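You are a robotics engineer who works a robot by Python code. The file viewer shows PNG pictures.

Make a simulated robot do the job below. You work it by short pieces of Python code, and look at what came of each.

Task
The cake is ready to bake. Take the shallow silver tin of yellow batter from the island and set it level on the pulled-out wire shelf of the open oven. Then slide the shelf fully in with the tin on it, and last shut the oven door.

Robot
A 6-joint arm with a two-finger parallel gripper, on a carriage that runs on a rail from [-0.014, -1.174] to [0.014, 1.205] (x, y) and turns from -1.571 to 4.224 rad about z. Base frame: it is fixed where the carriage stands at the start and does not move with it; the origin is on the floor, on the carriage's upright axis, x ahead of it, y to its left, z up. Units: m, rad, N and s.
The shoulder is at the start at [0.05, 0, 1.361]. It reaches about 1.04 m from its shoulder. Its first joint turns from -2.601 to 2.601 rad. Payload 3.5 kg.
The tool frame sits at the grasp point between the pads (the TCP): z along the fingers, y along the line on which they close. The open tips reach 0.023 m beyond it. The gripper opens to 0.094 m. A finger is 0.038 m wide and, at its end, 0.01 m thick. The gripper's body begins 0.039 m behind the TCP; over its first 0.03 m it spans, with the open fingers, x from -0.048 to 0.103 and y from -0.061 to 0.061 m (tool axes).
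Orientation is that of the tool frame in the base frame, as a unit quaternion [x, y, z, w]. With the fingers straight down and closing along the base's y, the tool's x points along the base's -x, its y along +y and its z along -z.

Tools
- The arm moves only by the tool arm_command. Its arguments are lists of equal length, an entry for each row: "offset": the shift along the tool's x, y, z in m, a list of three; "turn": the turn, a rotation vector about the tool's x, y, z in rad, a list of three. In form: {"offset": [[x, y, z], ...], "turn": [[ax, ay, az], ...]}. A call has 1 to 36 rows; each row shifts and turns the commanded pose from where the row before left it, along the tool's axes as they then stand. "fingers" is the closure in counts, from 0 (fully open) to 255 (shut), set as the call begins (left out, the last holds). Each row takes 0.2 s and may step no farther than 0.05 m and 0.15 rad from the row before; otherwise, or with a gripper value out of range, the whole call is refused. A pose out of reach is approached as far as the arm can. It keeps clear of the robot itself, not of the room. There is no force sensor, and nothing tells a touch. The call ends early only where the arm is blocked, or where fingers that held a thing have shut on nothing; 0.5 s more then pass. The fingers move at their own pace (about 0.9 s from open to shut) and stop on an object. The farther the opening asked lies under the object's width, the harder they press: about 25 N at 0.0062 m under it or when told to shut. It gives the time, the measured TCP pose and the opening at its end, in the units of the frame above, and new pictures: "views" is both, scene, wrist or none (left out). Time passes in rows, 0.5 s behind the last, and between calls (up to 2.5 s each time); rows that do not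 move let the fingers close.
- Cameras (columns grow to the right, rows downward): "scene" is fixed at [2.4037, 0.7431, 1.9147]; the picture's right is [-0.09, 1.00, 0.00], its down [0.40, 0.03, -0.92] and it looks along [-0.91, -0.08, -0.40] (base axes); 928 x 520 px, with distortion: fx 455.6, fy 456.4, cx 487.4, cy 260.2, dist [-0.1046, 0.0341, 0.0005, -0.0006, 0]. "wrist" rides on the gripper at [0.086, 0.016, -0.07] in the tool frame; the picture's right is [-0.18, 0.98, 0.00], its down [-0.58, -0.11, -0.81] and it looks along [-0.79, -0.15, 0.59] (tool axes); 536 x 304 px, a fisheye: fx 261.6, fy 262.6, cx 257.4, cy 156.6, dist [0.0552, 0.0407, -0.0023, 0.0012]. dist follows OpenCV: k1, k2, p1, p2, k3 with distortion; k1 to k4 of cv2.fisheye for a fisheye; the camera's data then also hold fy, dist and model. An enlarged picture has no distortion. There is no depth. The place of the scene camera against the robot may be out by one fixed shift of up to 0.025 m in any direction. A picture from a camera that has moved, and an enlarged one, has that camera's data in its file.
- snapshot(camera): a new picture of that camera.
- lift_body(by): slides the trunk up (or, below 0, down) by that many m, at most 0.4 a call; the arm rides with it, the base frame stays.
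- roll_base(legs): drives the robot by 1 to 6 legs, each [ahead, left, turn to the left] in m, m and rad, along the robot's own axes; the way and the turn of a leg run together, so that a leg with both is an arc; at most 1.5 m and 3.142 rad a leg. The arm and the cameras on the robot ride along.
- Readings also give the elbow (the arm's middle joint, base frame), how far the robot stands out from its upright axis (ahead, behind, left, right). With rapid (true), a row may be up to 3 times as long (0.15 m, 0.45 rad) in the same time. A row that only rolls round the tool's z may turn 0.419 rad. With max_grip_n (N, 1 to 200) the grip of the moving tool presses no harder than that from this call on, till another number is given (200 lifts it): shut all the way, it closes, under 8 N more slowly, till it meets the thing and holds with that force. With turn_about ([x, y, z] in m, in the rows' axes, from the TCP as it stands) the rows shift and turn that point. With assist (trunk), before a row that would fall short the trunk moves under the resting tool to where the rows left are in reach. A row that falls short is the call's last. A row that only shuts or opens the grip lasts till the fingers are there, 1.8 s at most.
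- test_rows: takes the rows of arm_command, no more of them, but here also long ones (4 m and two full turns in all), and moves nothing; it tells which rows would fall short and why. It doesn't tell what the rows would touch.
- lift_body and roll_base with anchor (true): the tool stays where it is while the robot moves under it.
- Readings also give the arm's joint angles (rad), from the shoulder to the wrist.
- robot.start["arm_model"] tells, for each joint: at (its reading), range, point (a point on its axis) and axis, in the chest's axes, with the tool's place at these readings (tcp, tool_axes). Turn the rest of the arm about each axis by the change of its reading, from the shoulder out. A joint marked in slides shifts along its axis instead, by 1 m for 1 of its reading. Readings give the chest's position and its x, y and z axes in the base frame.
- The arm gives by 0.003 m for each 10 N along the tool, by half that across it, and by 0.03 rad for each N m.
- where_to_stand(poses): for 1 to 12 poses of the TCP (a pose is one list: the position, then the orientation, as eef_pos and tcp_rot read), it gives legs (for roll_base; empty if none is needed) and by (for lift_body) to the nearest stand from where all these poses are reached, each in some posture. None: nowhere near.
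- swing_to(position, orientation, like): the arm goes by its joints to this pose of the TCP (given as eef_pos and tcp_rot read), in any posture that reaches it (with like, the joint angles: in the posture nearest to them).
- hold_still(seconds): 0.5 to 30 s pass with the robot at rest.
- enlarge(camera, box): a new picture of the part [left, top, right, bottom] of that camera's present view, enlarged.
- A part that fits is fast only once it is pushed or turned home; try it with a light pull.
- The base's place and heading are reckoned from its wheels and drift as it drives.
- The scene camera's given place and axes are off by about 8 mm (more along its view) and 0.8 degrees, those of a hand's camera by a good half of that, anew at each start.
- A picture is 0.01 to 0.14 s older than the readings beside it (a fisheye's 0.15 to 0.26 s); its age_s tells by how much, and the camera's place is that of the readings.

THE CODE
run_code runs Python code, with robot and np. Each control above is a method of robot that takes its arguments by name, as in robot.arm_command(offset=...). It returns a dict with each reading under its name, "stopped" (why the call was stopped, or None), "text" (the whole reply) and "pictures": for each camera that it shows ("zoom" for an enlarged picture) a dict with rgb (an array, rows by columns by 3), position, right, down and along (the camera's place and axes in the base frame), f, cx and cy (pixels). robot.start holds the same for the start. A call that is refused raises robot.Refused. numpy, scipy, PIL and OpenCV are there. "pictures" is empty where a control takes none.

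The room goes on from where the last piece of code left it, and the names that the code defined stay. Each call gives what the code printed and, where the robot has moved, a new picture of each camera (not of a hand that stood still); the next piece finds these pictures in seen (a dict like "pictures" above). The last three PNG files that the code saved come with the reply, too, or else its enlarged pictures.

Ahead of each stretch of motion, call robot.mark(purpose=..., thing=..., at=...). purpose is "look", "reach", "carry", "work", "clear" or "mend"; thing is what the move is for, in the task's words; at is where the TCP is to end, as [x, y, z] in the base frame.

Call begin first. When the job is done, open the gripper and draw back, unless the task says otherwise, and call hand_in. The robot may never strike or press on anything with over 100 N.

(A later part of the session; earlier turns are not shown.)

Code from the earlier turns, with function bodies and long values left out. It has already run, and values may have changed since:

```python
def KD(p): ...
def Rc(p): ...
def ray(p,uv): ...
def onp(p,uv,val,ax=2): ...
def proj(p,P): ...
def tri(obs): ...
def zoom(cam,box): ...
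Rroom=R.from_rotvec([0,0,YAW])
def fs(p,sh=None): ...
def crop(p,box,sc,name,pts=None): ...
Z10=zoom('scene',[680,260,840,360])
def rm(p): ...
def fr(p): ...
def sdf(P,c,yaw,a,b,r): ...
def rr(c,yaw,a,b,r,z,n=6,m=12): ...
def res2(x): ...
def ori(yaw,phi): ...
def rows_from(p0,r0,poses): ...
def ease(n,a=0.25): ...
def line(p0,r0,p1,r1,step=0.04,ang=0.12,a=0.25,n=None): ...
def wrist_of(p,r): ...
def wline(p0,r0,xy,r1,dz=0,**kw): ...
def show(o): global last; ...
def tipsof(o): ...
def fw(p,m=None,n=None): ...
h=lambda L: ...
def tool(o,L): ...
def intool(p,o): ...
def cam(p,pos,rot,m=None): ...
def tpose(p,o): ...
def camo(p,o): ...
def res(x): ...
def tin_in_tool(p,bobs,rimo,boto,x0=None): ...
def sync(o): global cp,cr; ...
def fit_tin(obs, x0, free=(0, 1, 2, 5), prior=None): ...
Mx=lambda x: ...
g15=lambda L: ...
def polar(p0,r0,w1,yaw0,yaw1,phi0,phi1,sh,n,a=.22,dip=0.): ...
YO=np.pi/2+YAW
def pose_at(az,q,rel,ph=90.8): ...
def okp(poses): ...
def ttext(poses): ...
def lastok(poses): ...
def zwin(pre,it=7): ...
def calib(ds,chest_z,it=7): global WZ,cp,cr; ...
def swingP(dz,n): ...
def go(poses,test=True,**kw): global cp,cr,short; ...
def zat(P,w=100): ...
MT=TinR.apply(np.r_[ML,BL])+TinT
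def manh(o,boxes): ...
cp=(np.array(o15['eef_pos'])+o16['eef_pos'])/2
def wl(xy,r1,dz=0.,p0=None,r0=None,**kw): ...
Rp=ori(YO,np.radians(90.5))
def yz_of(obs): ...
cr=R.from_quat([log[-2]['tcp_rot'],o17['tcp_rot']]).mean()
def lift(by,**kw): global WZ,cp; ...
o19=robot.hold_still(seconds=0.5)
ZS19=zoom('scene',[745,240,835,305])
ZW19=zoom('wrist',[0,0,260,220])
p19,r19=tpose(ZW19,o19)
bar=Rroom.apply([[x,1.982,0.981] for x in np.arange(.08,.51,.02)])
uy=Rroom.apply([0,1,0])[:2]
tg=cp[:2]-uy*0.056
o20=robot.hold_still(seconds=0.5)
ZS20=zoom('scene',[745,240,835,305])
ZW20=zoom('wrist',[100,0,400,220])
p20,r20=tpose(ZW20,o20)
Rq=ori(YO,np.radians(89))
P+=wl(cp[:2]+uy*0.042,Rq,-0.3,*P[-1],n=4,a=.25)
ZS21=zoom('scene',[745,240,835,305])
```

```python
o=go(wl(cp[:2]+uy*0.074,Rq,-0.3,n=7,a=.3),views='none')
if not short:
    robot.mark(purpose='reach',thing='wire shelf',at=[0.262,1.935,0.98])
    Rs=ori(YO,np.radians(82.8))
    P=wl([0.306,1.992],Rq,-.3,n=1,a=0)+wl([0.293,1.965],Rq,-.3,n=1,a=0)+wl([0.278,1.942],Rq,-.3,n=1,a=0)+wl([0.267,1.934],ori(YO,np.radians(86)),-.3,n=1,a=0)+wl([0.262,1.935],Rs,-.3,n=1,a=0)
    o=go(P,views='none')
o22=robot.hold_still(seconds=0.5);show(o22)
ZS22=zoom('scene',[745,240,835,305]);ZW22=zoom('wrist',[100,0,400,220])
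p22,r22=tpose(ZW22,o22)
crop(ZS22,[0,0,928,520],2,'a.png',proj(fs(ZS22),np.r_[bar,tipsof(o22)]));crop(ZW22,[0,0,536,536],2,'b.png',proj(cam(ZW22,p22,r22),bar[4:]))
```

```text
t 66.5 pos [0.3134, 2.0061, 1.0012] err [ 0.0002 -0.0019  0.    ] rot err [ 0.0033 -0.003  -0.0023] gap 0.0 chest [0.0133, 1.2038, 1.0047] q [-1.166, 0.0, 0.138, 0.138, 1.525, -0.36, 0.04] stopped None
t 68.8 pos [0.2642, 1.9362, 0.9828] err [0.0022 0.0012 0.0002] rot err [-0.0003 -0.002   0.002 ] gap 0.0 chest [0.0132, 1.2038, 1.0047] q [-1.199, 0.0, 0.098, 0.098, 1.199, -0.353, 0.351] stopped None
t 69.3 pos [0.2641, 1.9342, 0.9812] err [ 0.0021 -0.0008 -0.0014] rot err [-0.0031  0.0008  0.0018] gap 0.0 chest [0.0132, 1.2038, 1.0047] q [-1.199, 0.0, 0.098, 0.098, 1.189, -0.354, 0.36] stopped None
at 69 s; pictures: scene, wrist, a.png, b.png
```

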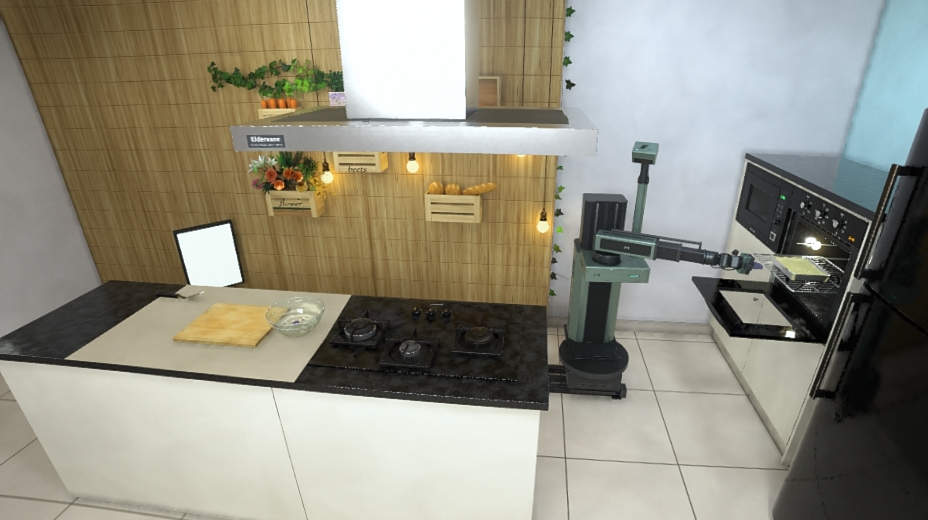

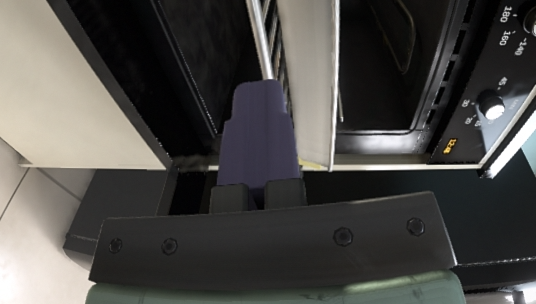

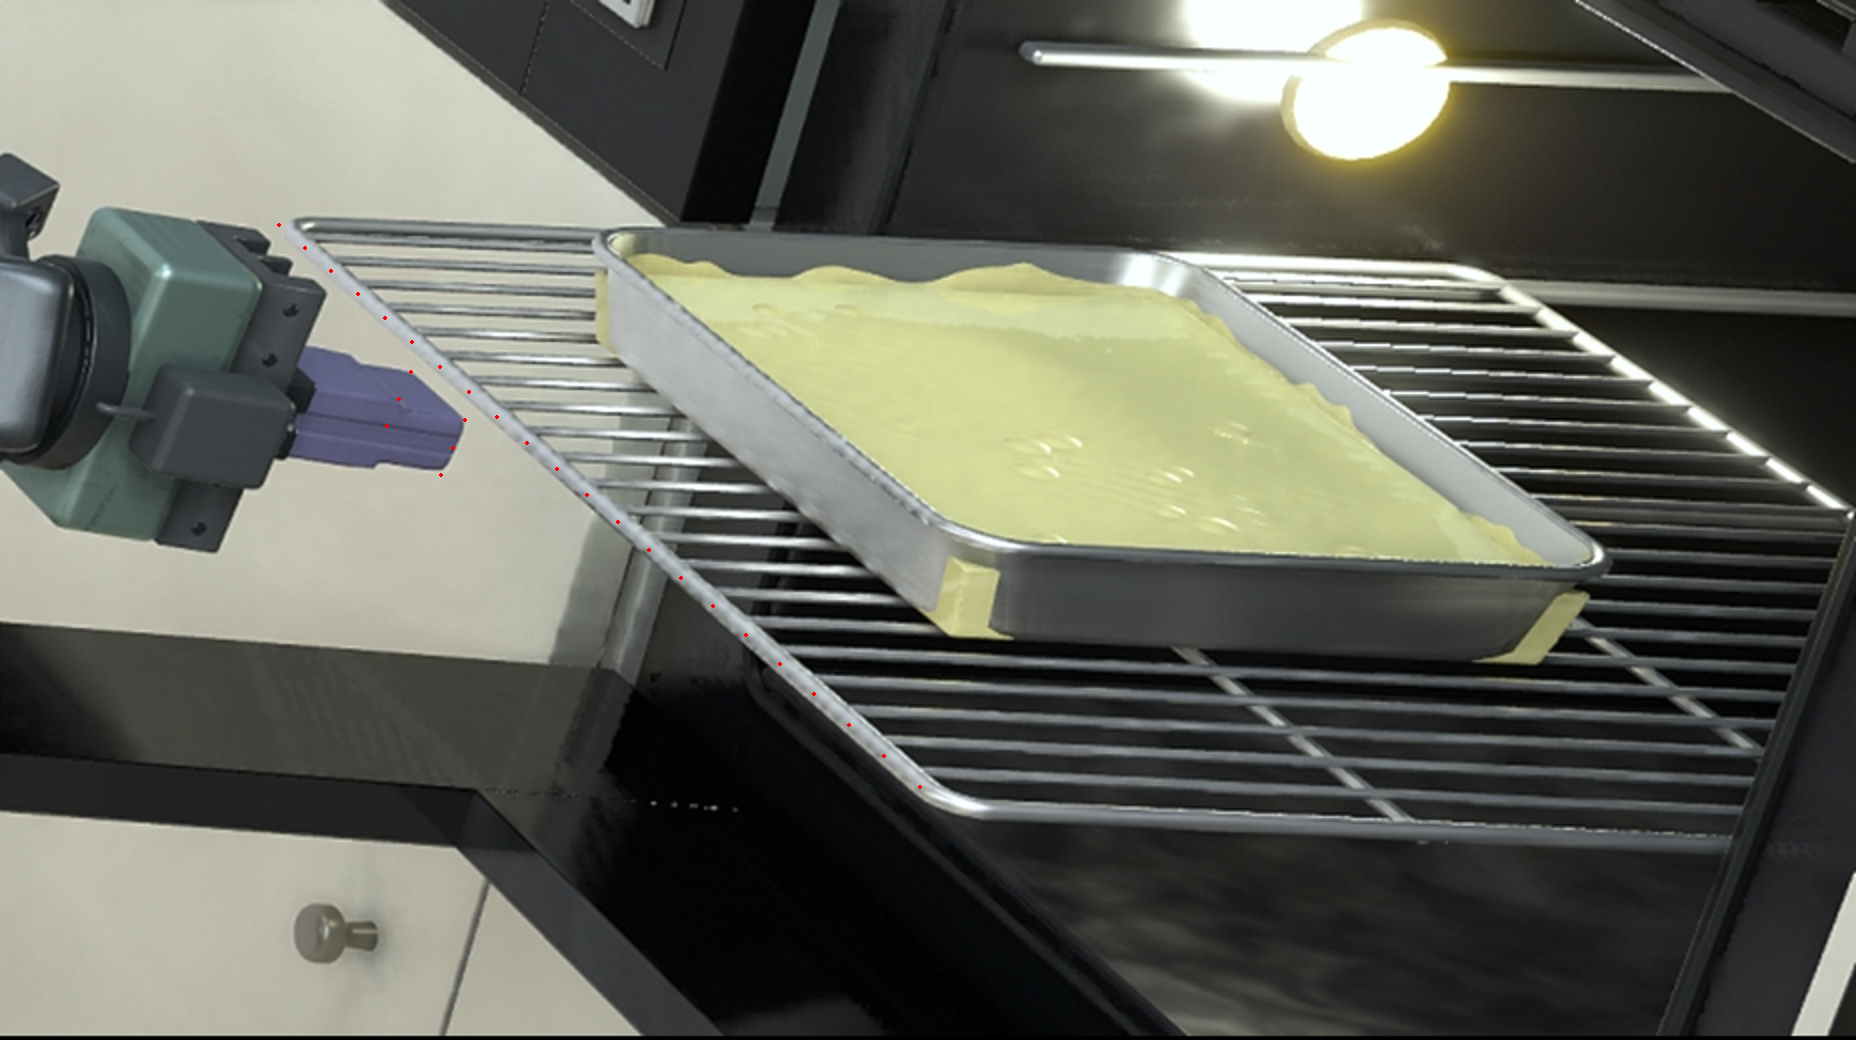

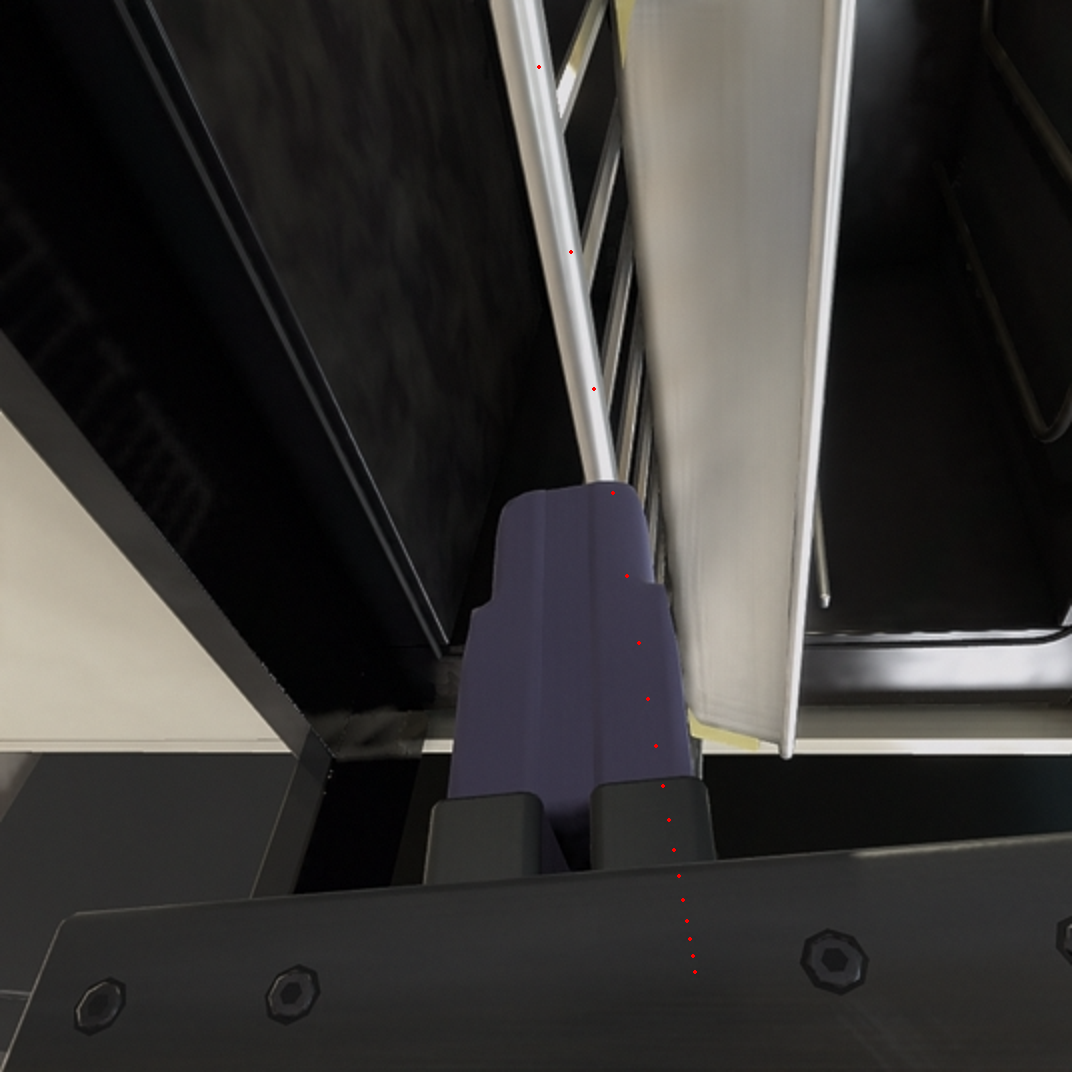

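```python
c20=rm(cam(ZW20,p20,r20))
for n_,u,xx in[('rail front',(708,493),.507),('rail rear',(655,210),.507),('back wall top',(788,192),.513),('front',(800,508),.513)]: print(n_,onp(c20,h(u),xx,0))
print('left rail front',onp(fr(ZS22),h((1022,50)),.072,0))
print('shelf front/back',onp(fr(ZS22),h((700,592)),.9795),onp(fr(ZS22),h((1700,420)),.9795))
for dz in(-1.5,-1,-.5,0,.5,1):
    Pa=wl([0.265,2.19],Rs,dz,n=10,a=.3);print(dz,ttext(Pa+wl(cp[:2],Rs,dz,*Pa[-1],n=10,a=.3)+Pa)[:60])
```

```text
rail front [0.507  2.2062 1.0529]
rail rear [0.507  2.6174 1.0557]
back wall top [0.513  2.6108 1.1742]
front [0.513  2.187  1.1033]
left rail front [0.072  2.2092 1.0533]
shelf front/back [0.3665 1.985  0.9795] [0.1952 2.375  0.9795]
-1.5 would fall short: row 3, 16 (row 3: the arm can't take that 
-1 would fall short: row 5, 14 (row 5: the arm can't take that 
-0.5 would fall short: row 5, 14 (row 5: the arm can't take that 
0 every row is in reach
0.5 every row is in reach
1 every row is in reach
at 69 s; pictures: scene, wrist
```

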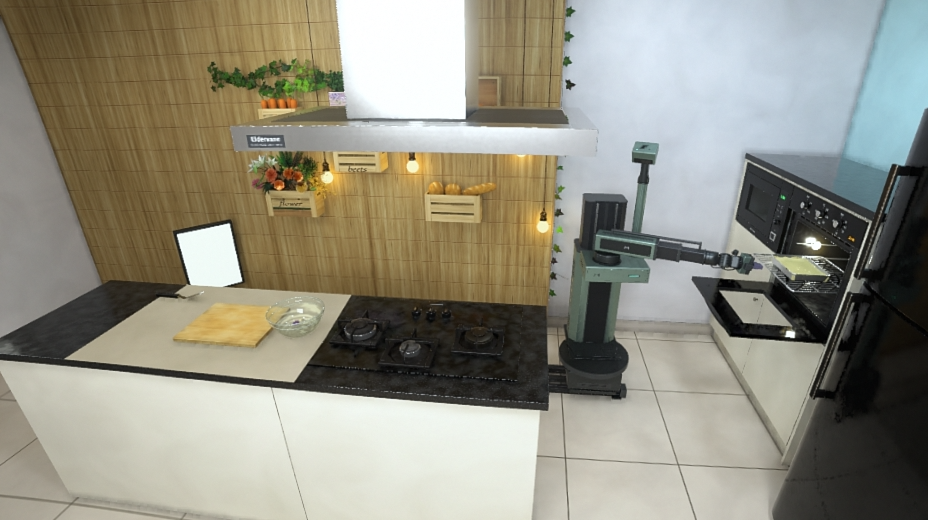

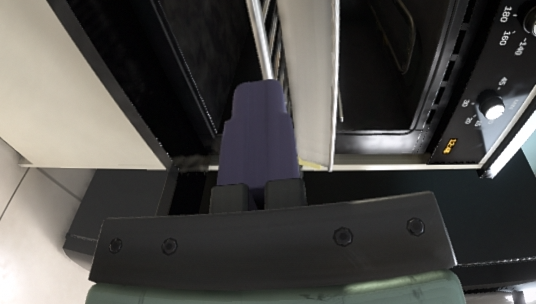

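```python
robot.mark(purpose='work',thing='wire shelf',at=[0.265,2.186,0.982])
o=go(wl([0.265,2.186],Rs,0.5,n=11,a=.36),views='none')
o23=robot.hold_still(seconds=0.5);show(o23)
ZS23=zoom('scene',[765,235,865,310]);ZW23=zoom('wrist',[100,0,400,220])
p23,r23=tpose(ZW23,o23)
bar2=bar+[0.002,p23[1]+0.026-bar[8,1],-.0015]
crop(ZS23,[0,0,928,520],2,'a.png',proj(fs(ZS23),np.r_[bar2,tipsof(o23)]));crop(ZW23,[0,0,536,536],2,'b.png',proj(cam(ZW23,p23,r23),bar2[5:]))
```

```text
t 71.0 pos [0.2632, 2.0665, 0.9826] err [-0.0018 -0.1195 -0.0008] rot err [-0.0031 -0.0007  0.0005] gap 0.0 chest [0.0132, 1.2037, 1.0046] q [-1.26, 0.0, 0.161, 0.161, 1.11, -0.297, 0.443] stopped None
time_s: 71.0
eef_pos: [0.2632, 2.0665, 0.9826]
tcp_rot: [0.004, 0.751, 0.66, 0.004]
finger_gap: 0.0
joint angles: [-1.26, 0.0, 0.161, 0.161, 1.11, -0.297, 0.443]
elbow: [0.2369, 1.7983, 1.0048]
out of reach, approached as far as the arm can: row 6 (row 6: the arm can't take that pose from this posture; short by 0.012 m and 0.0 rad)
joints allow a turn about the tool's z of: [2.443, -3.491]
trunk travel left (down, up): [-0.529, 0.441]
robot x, y, heading: [0.0126, 1.2035, 0.034]
stands out: [0.323, 0.287, 0.881, 2.59]
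chest position: [0.0132, 1.2037, 1.0046]
chest axes: [[0.9995, 0.0314, 0.0], [-0.0314, 0.9995, 0.0002], [0.0, -0.0002, 1.0]]
t 71.5 pos [0.2632, 2.0665, 0.9826] err [0. 0. 0.] rot err [0. 0. 0.] gap 0.0 chest [0.0132, 1.2039, 1.0047] q [-1.26, 0.0, 0.161, 0.161, 1.112, -0.297, 0.442] stopped None
at 72 s; pictures: scene, wrist, a.png, b.png
```

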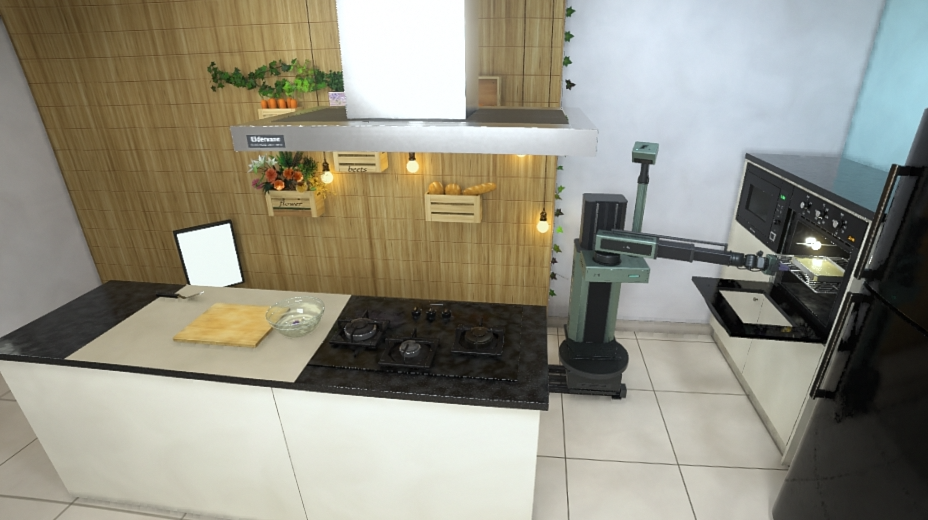

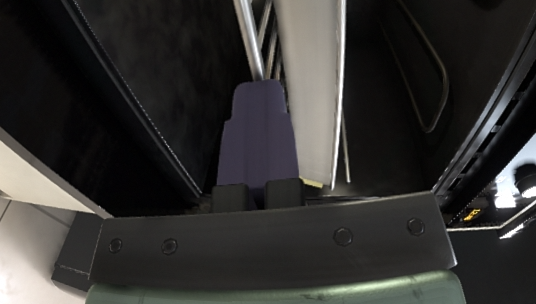

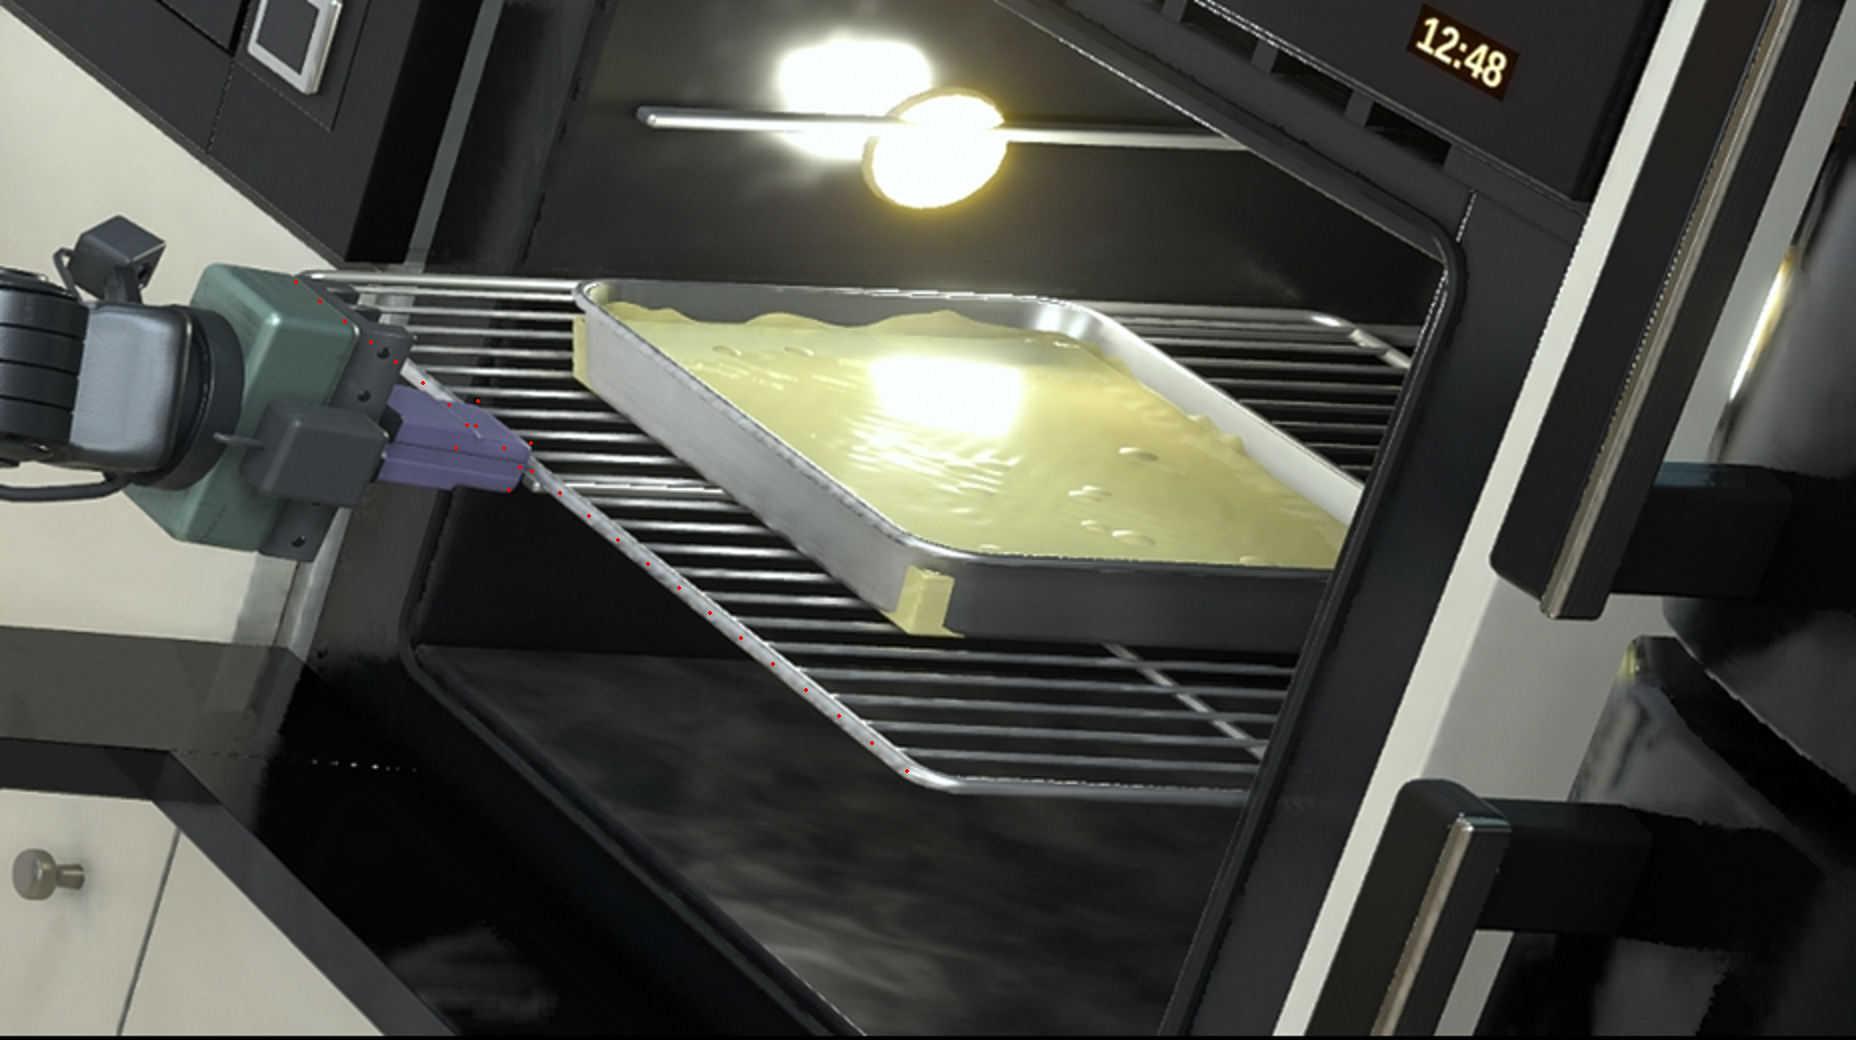

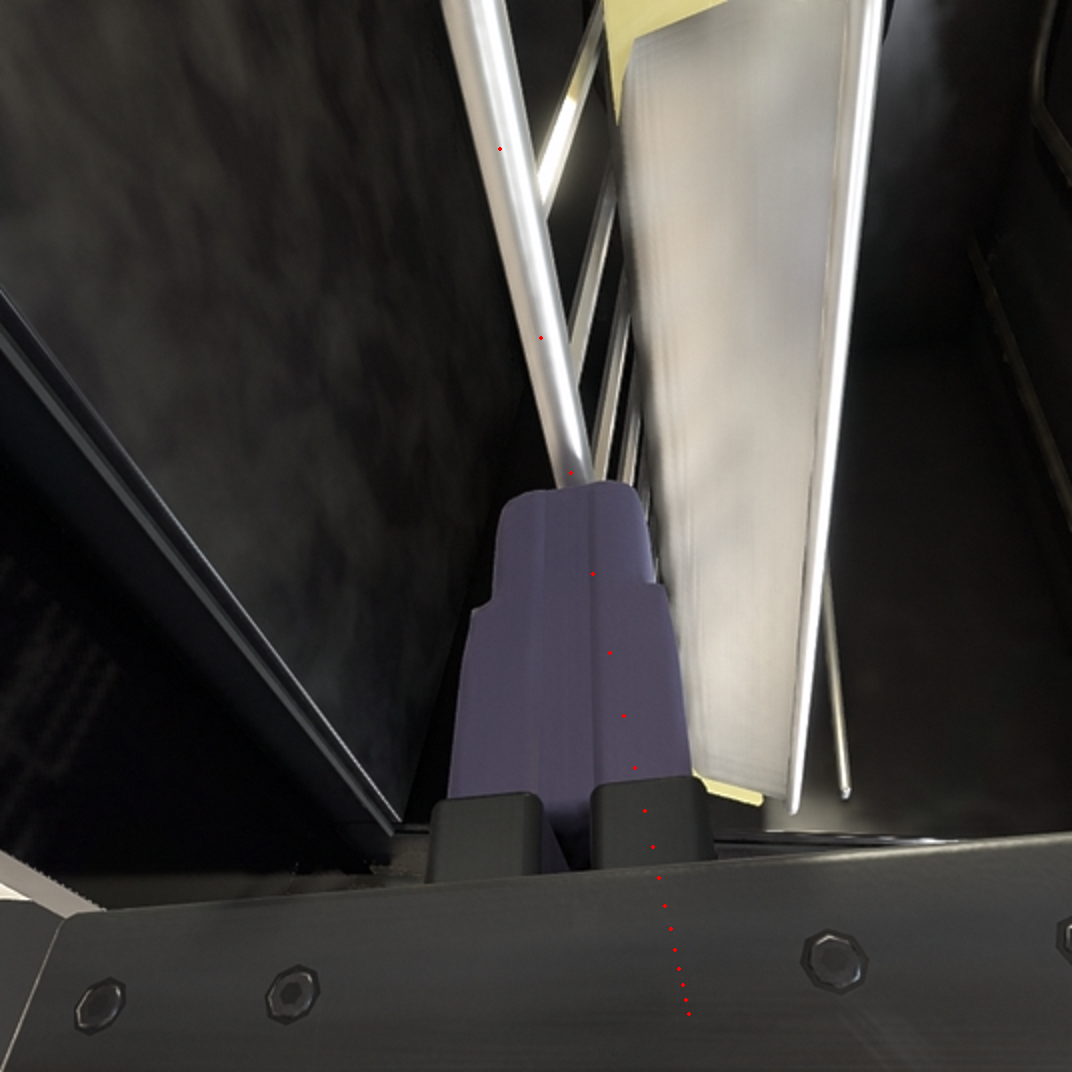

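```python
calib([(.1,0),(-.1,0.03),(0,.1),(0,-.15)],1.0046,it=6)
print(cp,cr.apply([0,0,1]),cr.apply([1,0,0]))
for st in(.006,.009,.012,.016,.022):
    for dz in(-2,-1,0,1,2):
        n=18;Pa=wl(cp[:2]-uy*st*n,Rs,dz,n=n,a=0);print(st,dz,ttext(Pa+wl(cp[:2],Rs,dz,*Pa[-1],n=n,a=0))[:125].replace("the arm can't take that pose from this posture;",''))
```

```text
(0.1, 0) [ 2.06 -4.69]; (-0.1, 0.03) [ 1.81 -4.81]; (0, 0.1) [ 2.31 -4.44]; (0, -0.15) [ 1.56 -5.06]; 
plane [-1.3932  1.3299  2.6161] res [ 0.0523  0.0523 -0.0691 -0.0356]
[0.2632 2.0665 0.9835] [ 0.0111  0.9913 -0.1311] [-0.9999  0.0113  0.0006]
0.006 -2 every row is in reach
0.006 -1 every row is in reach
0.006 0 every row is in reach
0.006 1 would fall short: row 25 (row 25:  short by 0.007 m and 0.0 rad; no clear post
0.006 2 would fall short: row 14 (row 14:  short by 0.006 m and 0.0 rad; no clear post
0.009 -2 every row is in reach
0.009 -1 every row is in reach
0.009 0 every row is in reach
0.009 1 every row is in reach
0.009 2 would fall short: row 14 (row 14:  short by 0.009 m and 0.0 rad; no clear post
0.012 -2 every row is in reach
0.012 -1 every row is in reach
0.012 0 every row is in reach
0.012 1 every row is in reach
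0.012 2 would fall short: row 14 (row 14:  short by 0.011 m and 0.0 rad; no clear post
0.016 -2 every row is in reach
0.016 -1 every row is in reach
0.016 0 every row is in reach
0.016 1 would fall short: row 16 (row 16:  short by 0.009 m and 0.0 rad; another postu
0.016 2 would fall short: row 14 (row 14:  short by 0.015 m and 0.0 rad; no clear post
0.022 -2 would fall short: row 16, 17, 18 (row 16: joint 2, 3 at its end (1 is at the shoulder); short by 0.018 m and 0.0 rad; another
0.022 -1 would fall short: row 16, 17, 18 (row 16: joint 2, 3 at its end (1 is at the shoulder); short by 0.018 m and 0.0 rad; another
0.022 0 would fall short: row 16, 17, 18 (row 16: joint 2, 3 at its end (1 is at the shoulder); short by 0.02 m and 0.0 rad; another 
0.022 1 would fall short: row 16, 17, 18 (row 16: joint 2, 3 at its end (1 is at the shoulder); short by 0.023 m and 0.0 rad; no clea
0.022 2 would fall short: row 14, 17, 18 (row 14:  short by 0.021 m and 0.0 rad; no cl
at 72 s; pictures: scene, wrist
```

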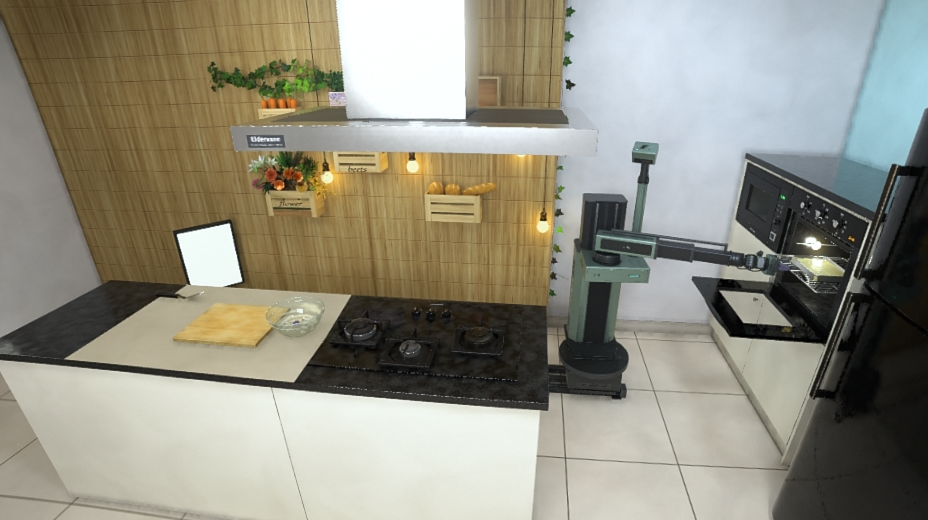

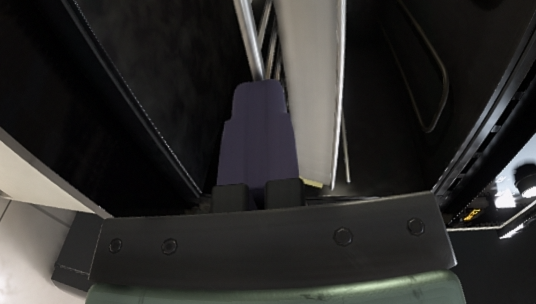

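```python
DZ=-1.2
o=go(wl([0.265,2.187],Rs,DZ,n=7,a=.4),views='none')
o24=robot.hold_still(seconds=0.5);show(o24)
ZS24=zoom('scene',[765,235,865,310]);ZW24=zoom('wrist',[100,0,400,220])
p24,r24=tpose(ZW24,o24)
bar2=bar+[0.002,p24[1]+0.026-bar[8,1],-.0015]
crop(ZS24,[0,0,928,520],2,'a.png',proj(fs(ZS24),np.r_[bar2,tipsof(o24)]));crop(ZW24,[0,0,536,536],2,'b.png',proj(cam(ZW24,p24,r24),bar2[5:]))
```

```text
t 73.3 pos [0.2654, 2.1752, 0.9832] err [ 0.0004 -0.0118  0.0014] rot err [-0.0045  0.0021  0.0003] gap 0.0 chest [0.0136, 1.2001, 1.0034] q [-1.295, 0.0, 0.215, 0.215, 1.044, -0.267, 0.513] stopped None
t 73.8 pos [0.2654, 2.1752, 0.9833] err [ 0.0004 -0.0118  0.0015] rot err [-0.0045 -0.0007  0.0005] gap 0.0 chest [0.0137, 1.2003, 1.0034] q [-1.295, 0.0, 0.215, 0.215, 1.045, -0.267, 0.511] stopped None
at 74 s; pictures: scene, wrist, a.png, b.png
```

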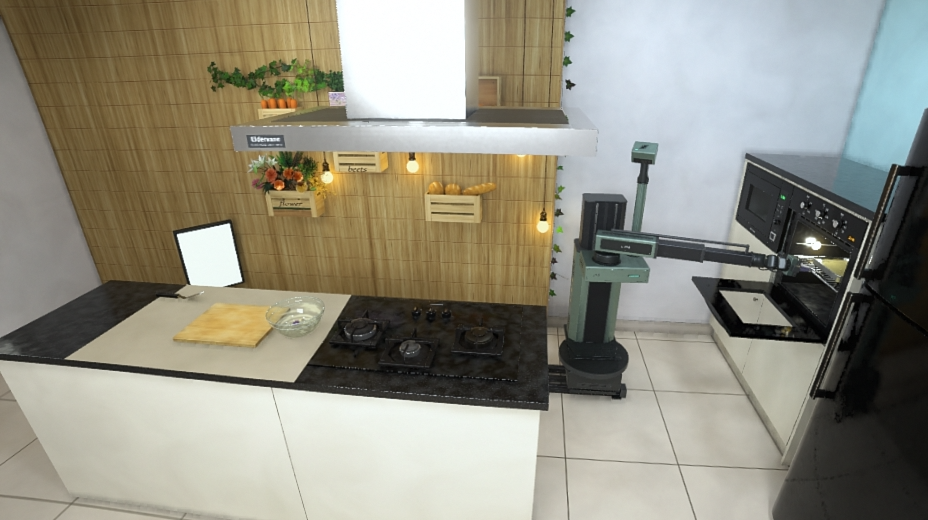

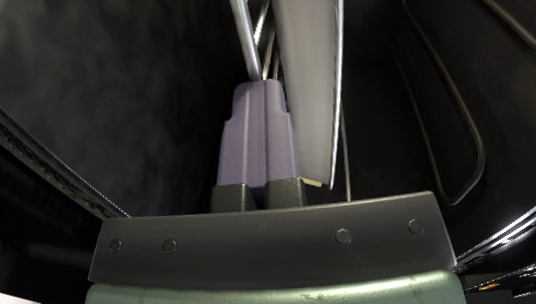

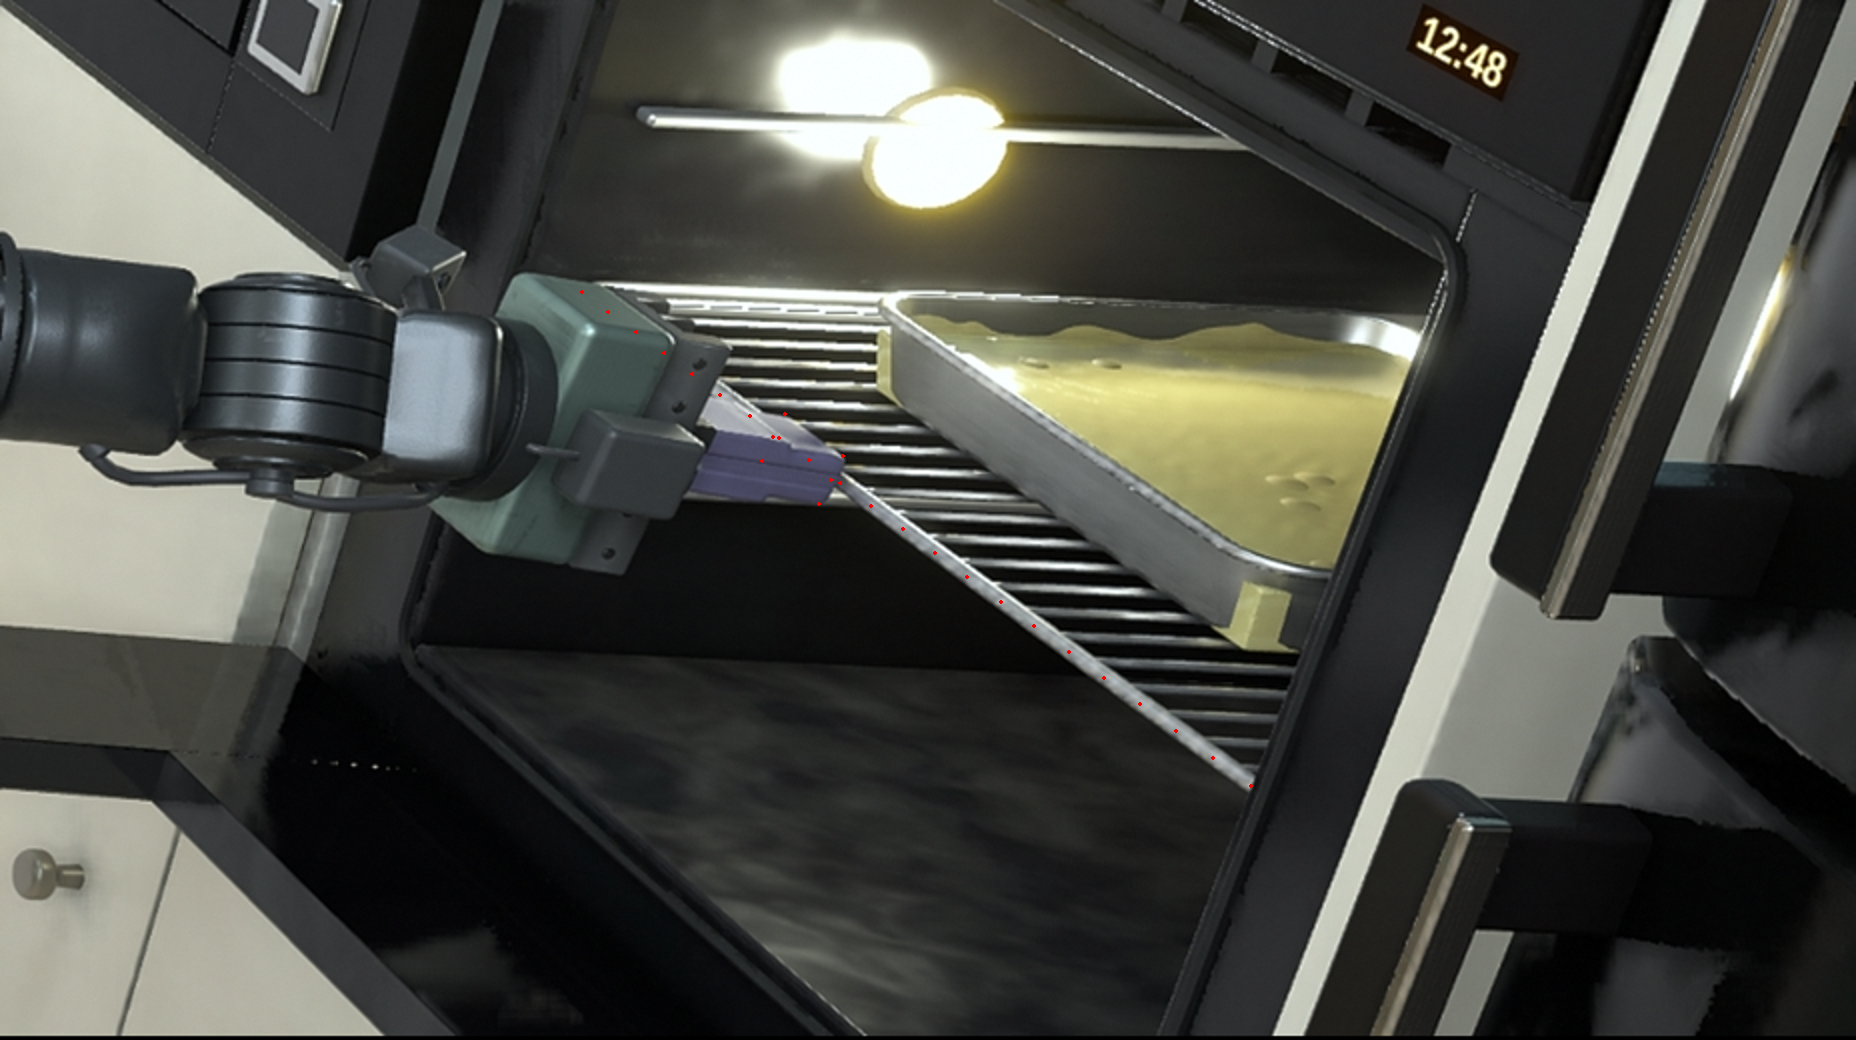

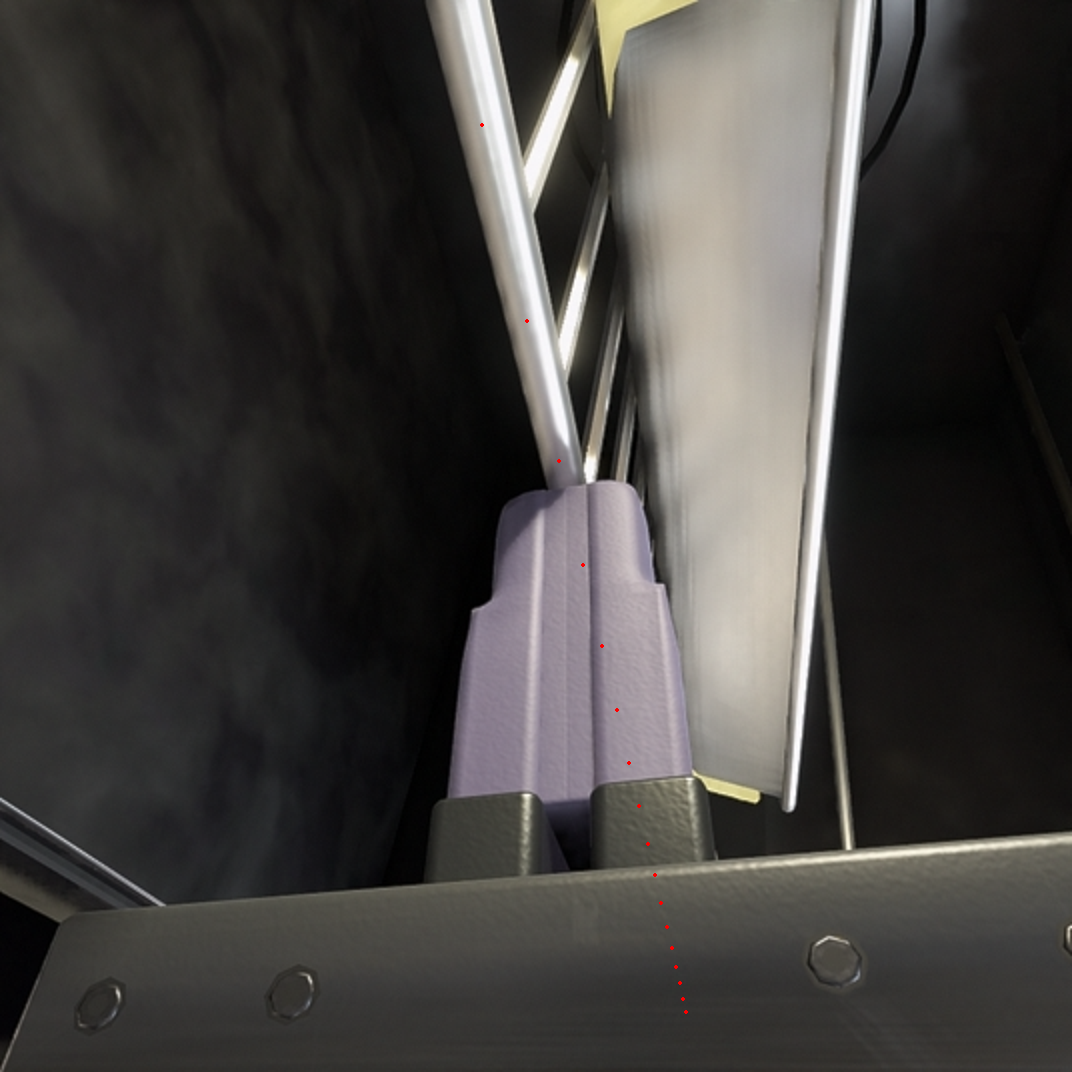

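```python
for z in(.78,.79,.80): print(z,onp(fr(Z10),(91,81),z),onp(fr(Z10),(298,368),z))
Rd=ori(YO,np.radians(90))
def goto(xy,r1,n,a=.25,**kw):
    global cp
    for k in range(3):
        d0=np.linalg.norm(cp[:2]-xy)
        o=go(wl(xy,r1,DZ,n=n,a=a),views='none',**kw)
        if o is None or not short or o['stopped']: return o
        n=max(2,int(np.ceil(n*np.linalg.norm(cp[:2]-xy)/d0))+1)
        w=wrist_of(cp,cr)[:2]-[.064,1.205];u=w/np.linalg.norm(w);t=np.array([-u[1],u[0]]);sg=1 if np.linalg.norm(w)<.63 else -1
        calib([tuple(u*sg*.03+t*.05),tuple(u*sg*.03-t*.12),tuple(u*sg*.2),tuple(u*sg*.15-t*.1)],o['chest position'][2],it=6)
    return o
robot.mark(purpose='clear',thing='wire shelf',at=[0.365,1.668,1.004])
o25=goto(np.array([0.365,1.668]),Rd,14,a=.2)
ZS25=zoom('scene',[700,215,880,350])
```

```text
0.78 [-0.0321  1.7254  0.78  ] [0.5726 1.7249 0.78  ]
0.79 [-0.0105  1.717   0.79  ] [0.5888 1.7165 0.79  ]
0.8 [0.0111 1.7086 0.8   ] [0.6051 1.7082 0.8   ]
t 75.1 pos [0.2868, 2.0902, 0.9867] err [-0.0782  0.4222 -0.0167] rot err [-0.1075  0.0006  0.0005] gap 0.0 chest [0.0141, 1.2026, 1.0031] q [-1.239, 0.0, 0.175, 0.175, 1.213, -0.307, 0.344] stopped None
time_s: 75.1
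eef_pos: [0.2868, 2.0902, 0.9867]
tcp_rot: [0.004, 0.744, 0.668, 0.004]
finger_gap: 0.0
joint angles: [-1.239, 0.0, 0.175, 0.175, 1.213, -0.307, 0.344]
elbow: [0.2553, 1.8242, 1.0046]
out of reach, approached as far as the arm can: row 4 (row 4: the arm can't take that pose from this posture; short by 0.022 m and 0.017 rad)
joints allow a turn about the tool's z of: [2.618, -3.316]
trunk travel left (down, up): [-0.529, 0.441]
robot x, y, heading: [0.0126, 1.2036, 0.034]
stands out: [0.347, 0.287, 0.903, 2.59]
chest position: [0.0141, 1.2026, 1.0031]
chest axes: [[0.9995, 0.0315, 0.0], [-0.0315, 0.9995, 0.0001], [0.0, -0.0001, 1.0]]
(np.float64(-0.05663114023060549), np.float64(-0.013889346859427764)) [ 0.81 -6.19]; (np.float64(0.10578073063504988), np.float64(-0.06411269005676659)) [ 0.69 -5.94]; (np.float64(-0.059086286114516266), np.float64(-0.1910727892537122)) [ 0.94 -5.94]; (np.float64(0.05122168004096891), np.float64(-0.17284773499754227)) [ 1.06 -5.94]; 
plane [-2.7064  0.2222 -1.2819] res [-0.0137  0.0243  0.0254 -0.036 ]
t 78.2 pos [0.3632, 1.6668, 1.0035] err [-0.0018 -0.0012  0.0016] rot err [-0.0056  0.0014  0.0019] gap 0.0 chest [0.0128, 1.2028, 1.0053] q [-0.738, 0.0, 0.007, 0.007, 1.564, -0.791, 0.007] stopped None
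at 78 s; pictures: scene, wrist, 773_zoom.png
```

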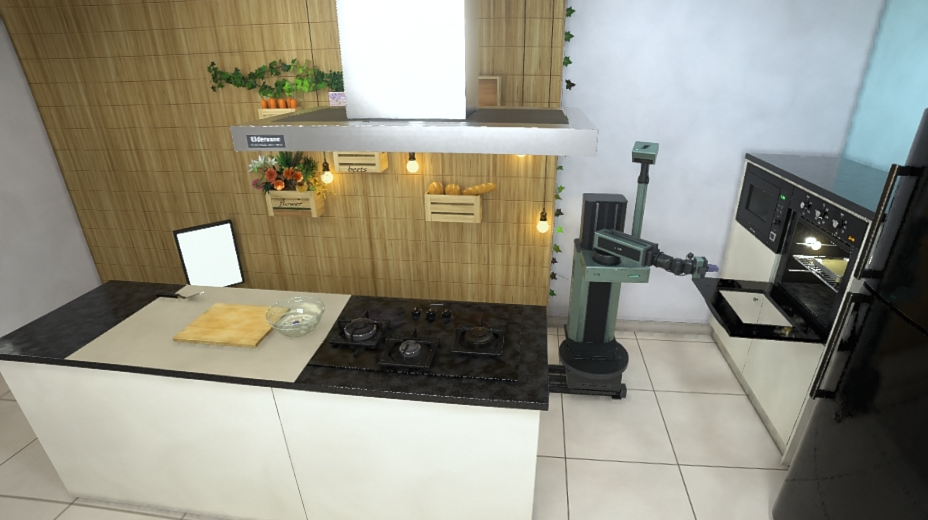

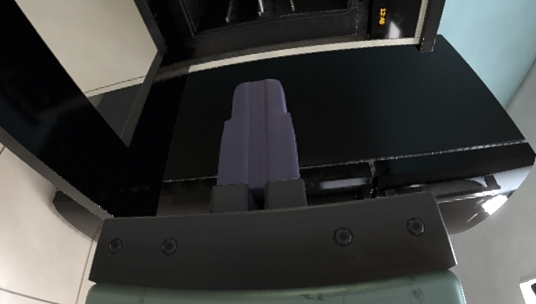

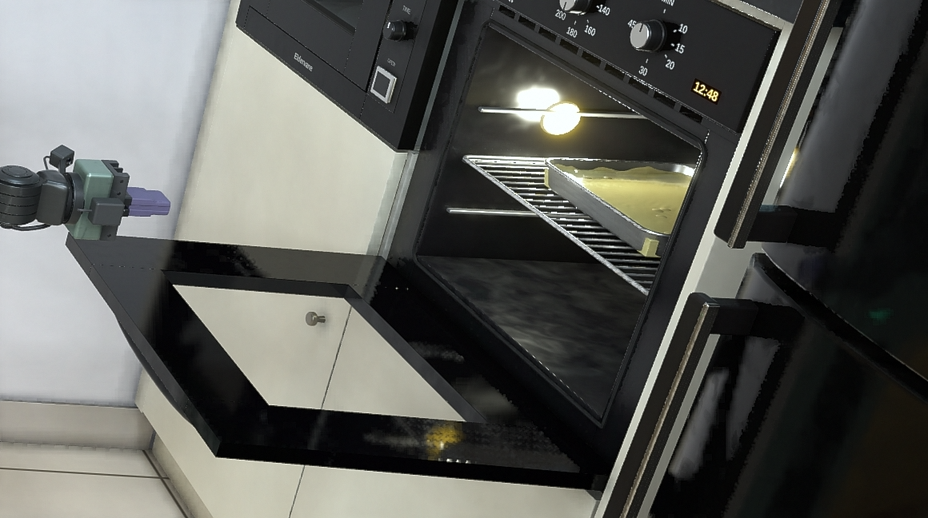

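```python
robot.mark(purpose='reach',thing='oven door',at=[0.33,1.77,0.675])
o=lift(-0.33)
o26=robot.hold_still(seconds=0.5);show(o26)
ZW26=zoom('wrist',[220,0,536,230]);p26,r26=tpose(ZW26,o26)
crop(ZW26,[0,0,536,536],2,'b.png')
ZS26=zoom('scene',[675,270,775,350]);crop(ZS26,[100,0,828,520],2,'a.png')
```

```text
t 82.5 pos [0.3636, 1.6652, 0.6745] err [-0.0014 -0.0028  0.0026] rot err [-0.0056  0.0014  0.0019] gap 0.0 chest [0.0139, 1.2035, 0.6762] q [-0.738, 0.0, 0.007, 0.007, 1.562, -0.791, 0.007] stopped None
t 83.0 pos [0.3636, 1.6652, 0.6744] err [-0.0014 -0.0028  0.0025] rot err [-0.0071  0.0015  0.0019] gap 0.0 chest [0.0139, 1.2035, 0.6761] q [-0.738, 0.0, 0.007, 0.007, 1.562, -0.791, 0.007] stopped None
at 83 s; pictures: scene, wrist, b.png, a.png
```

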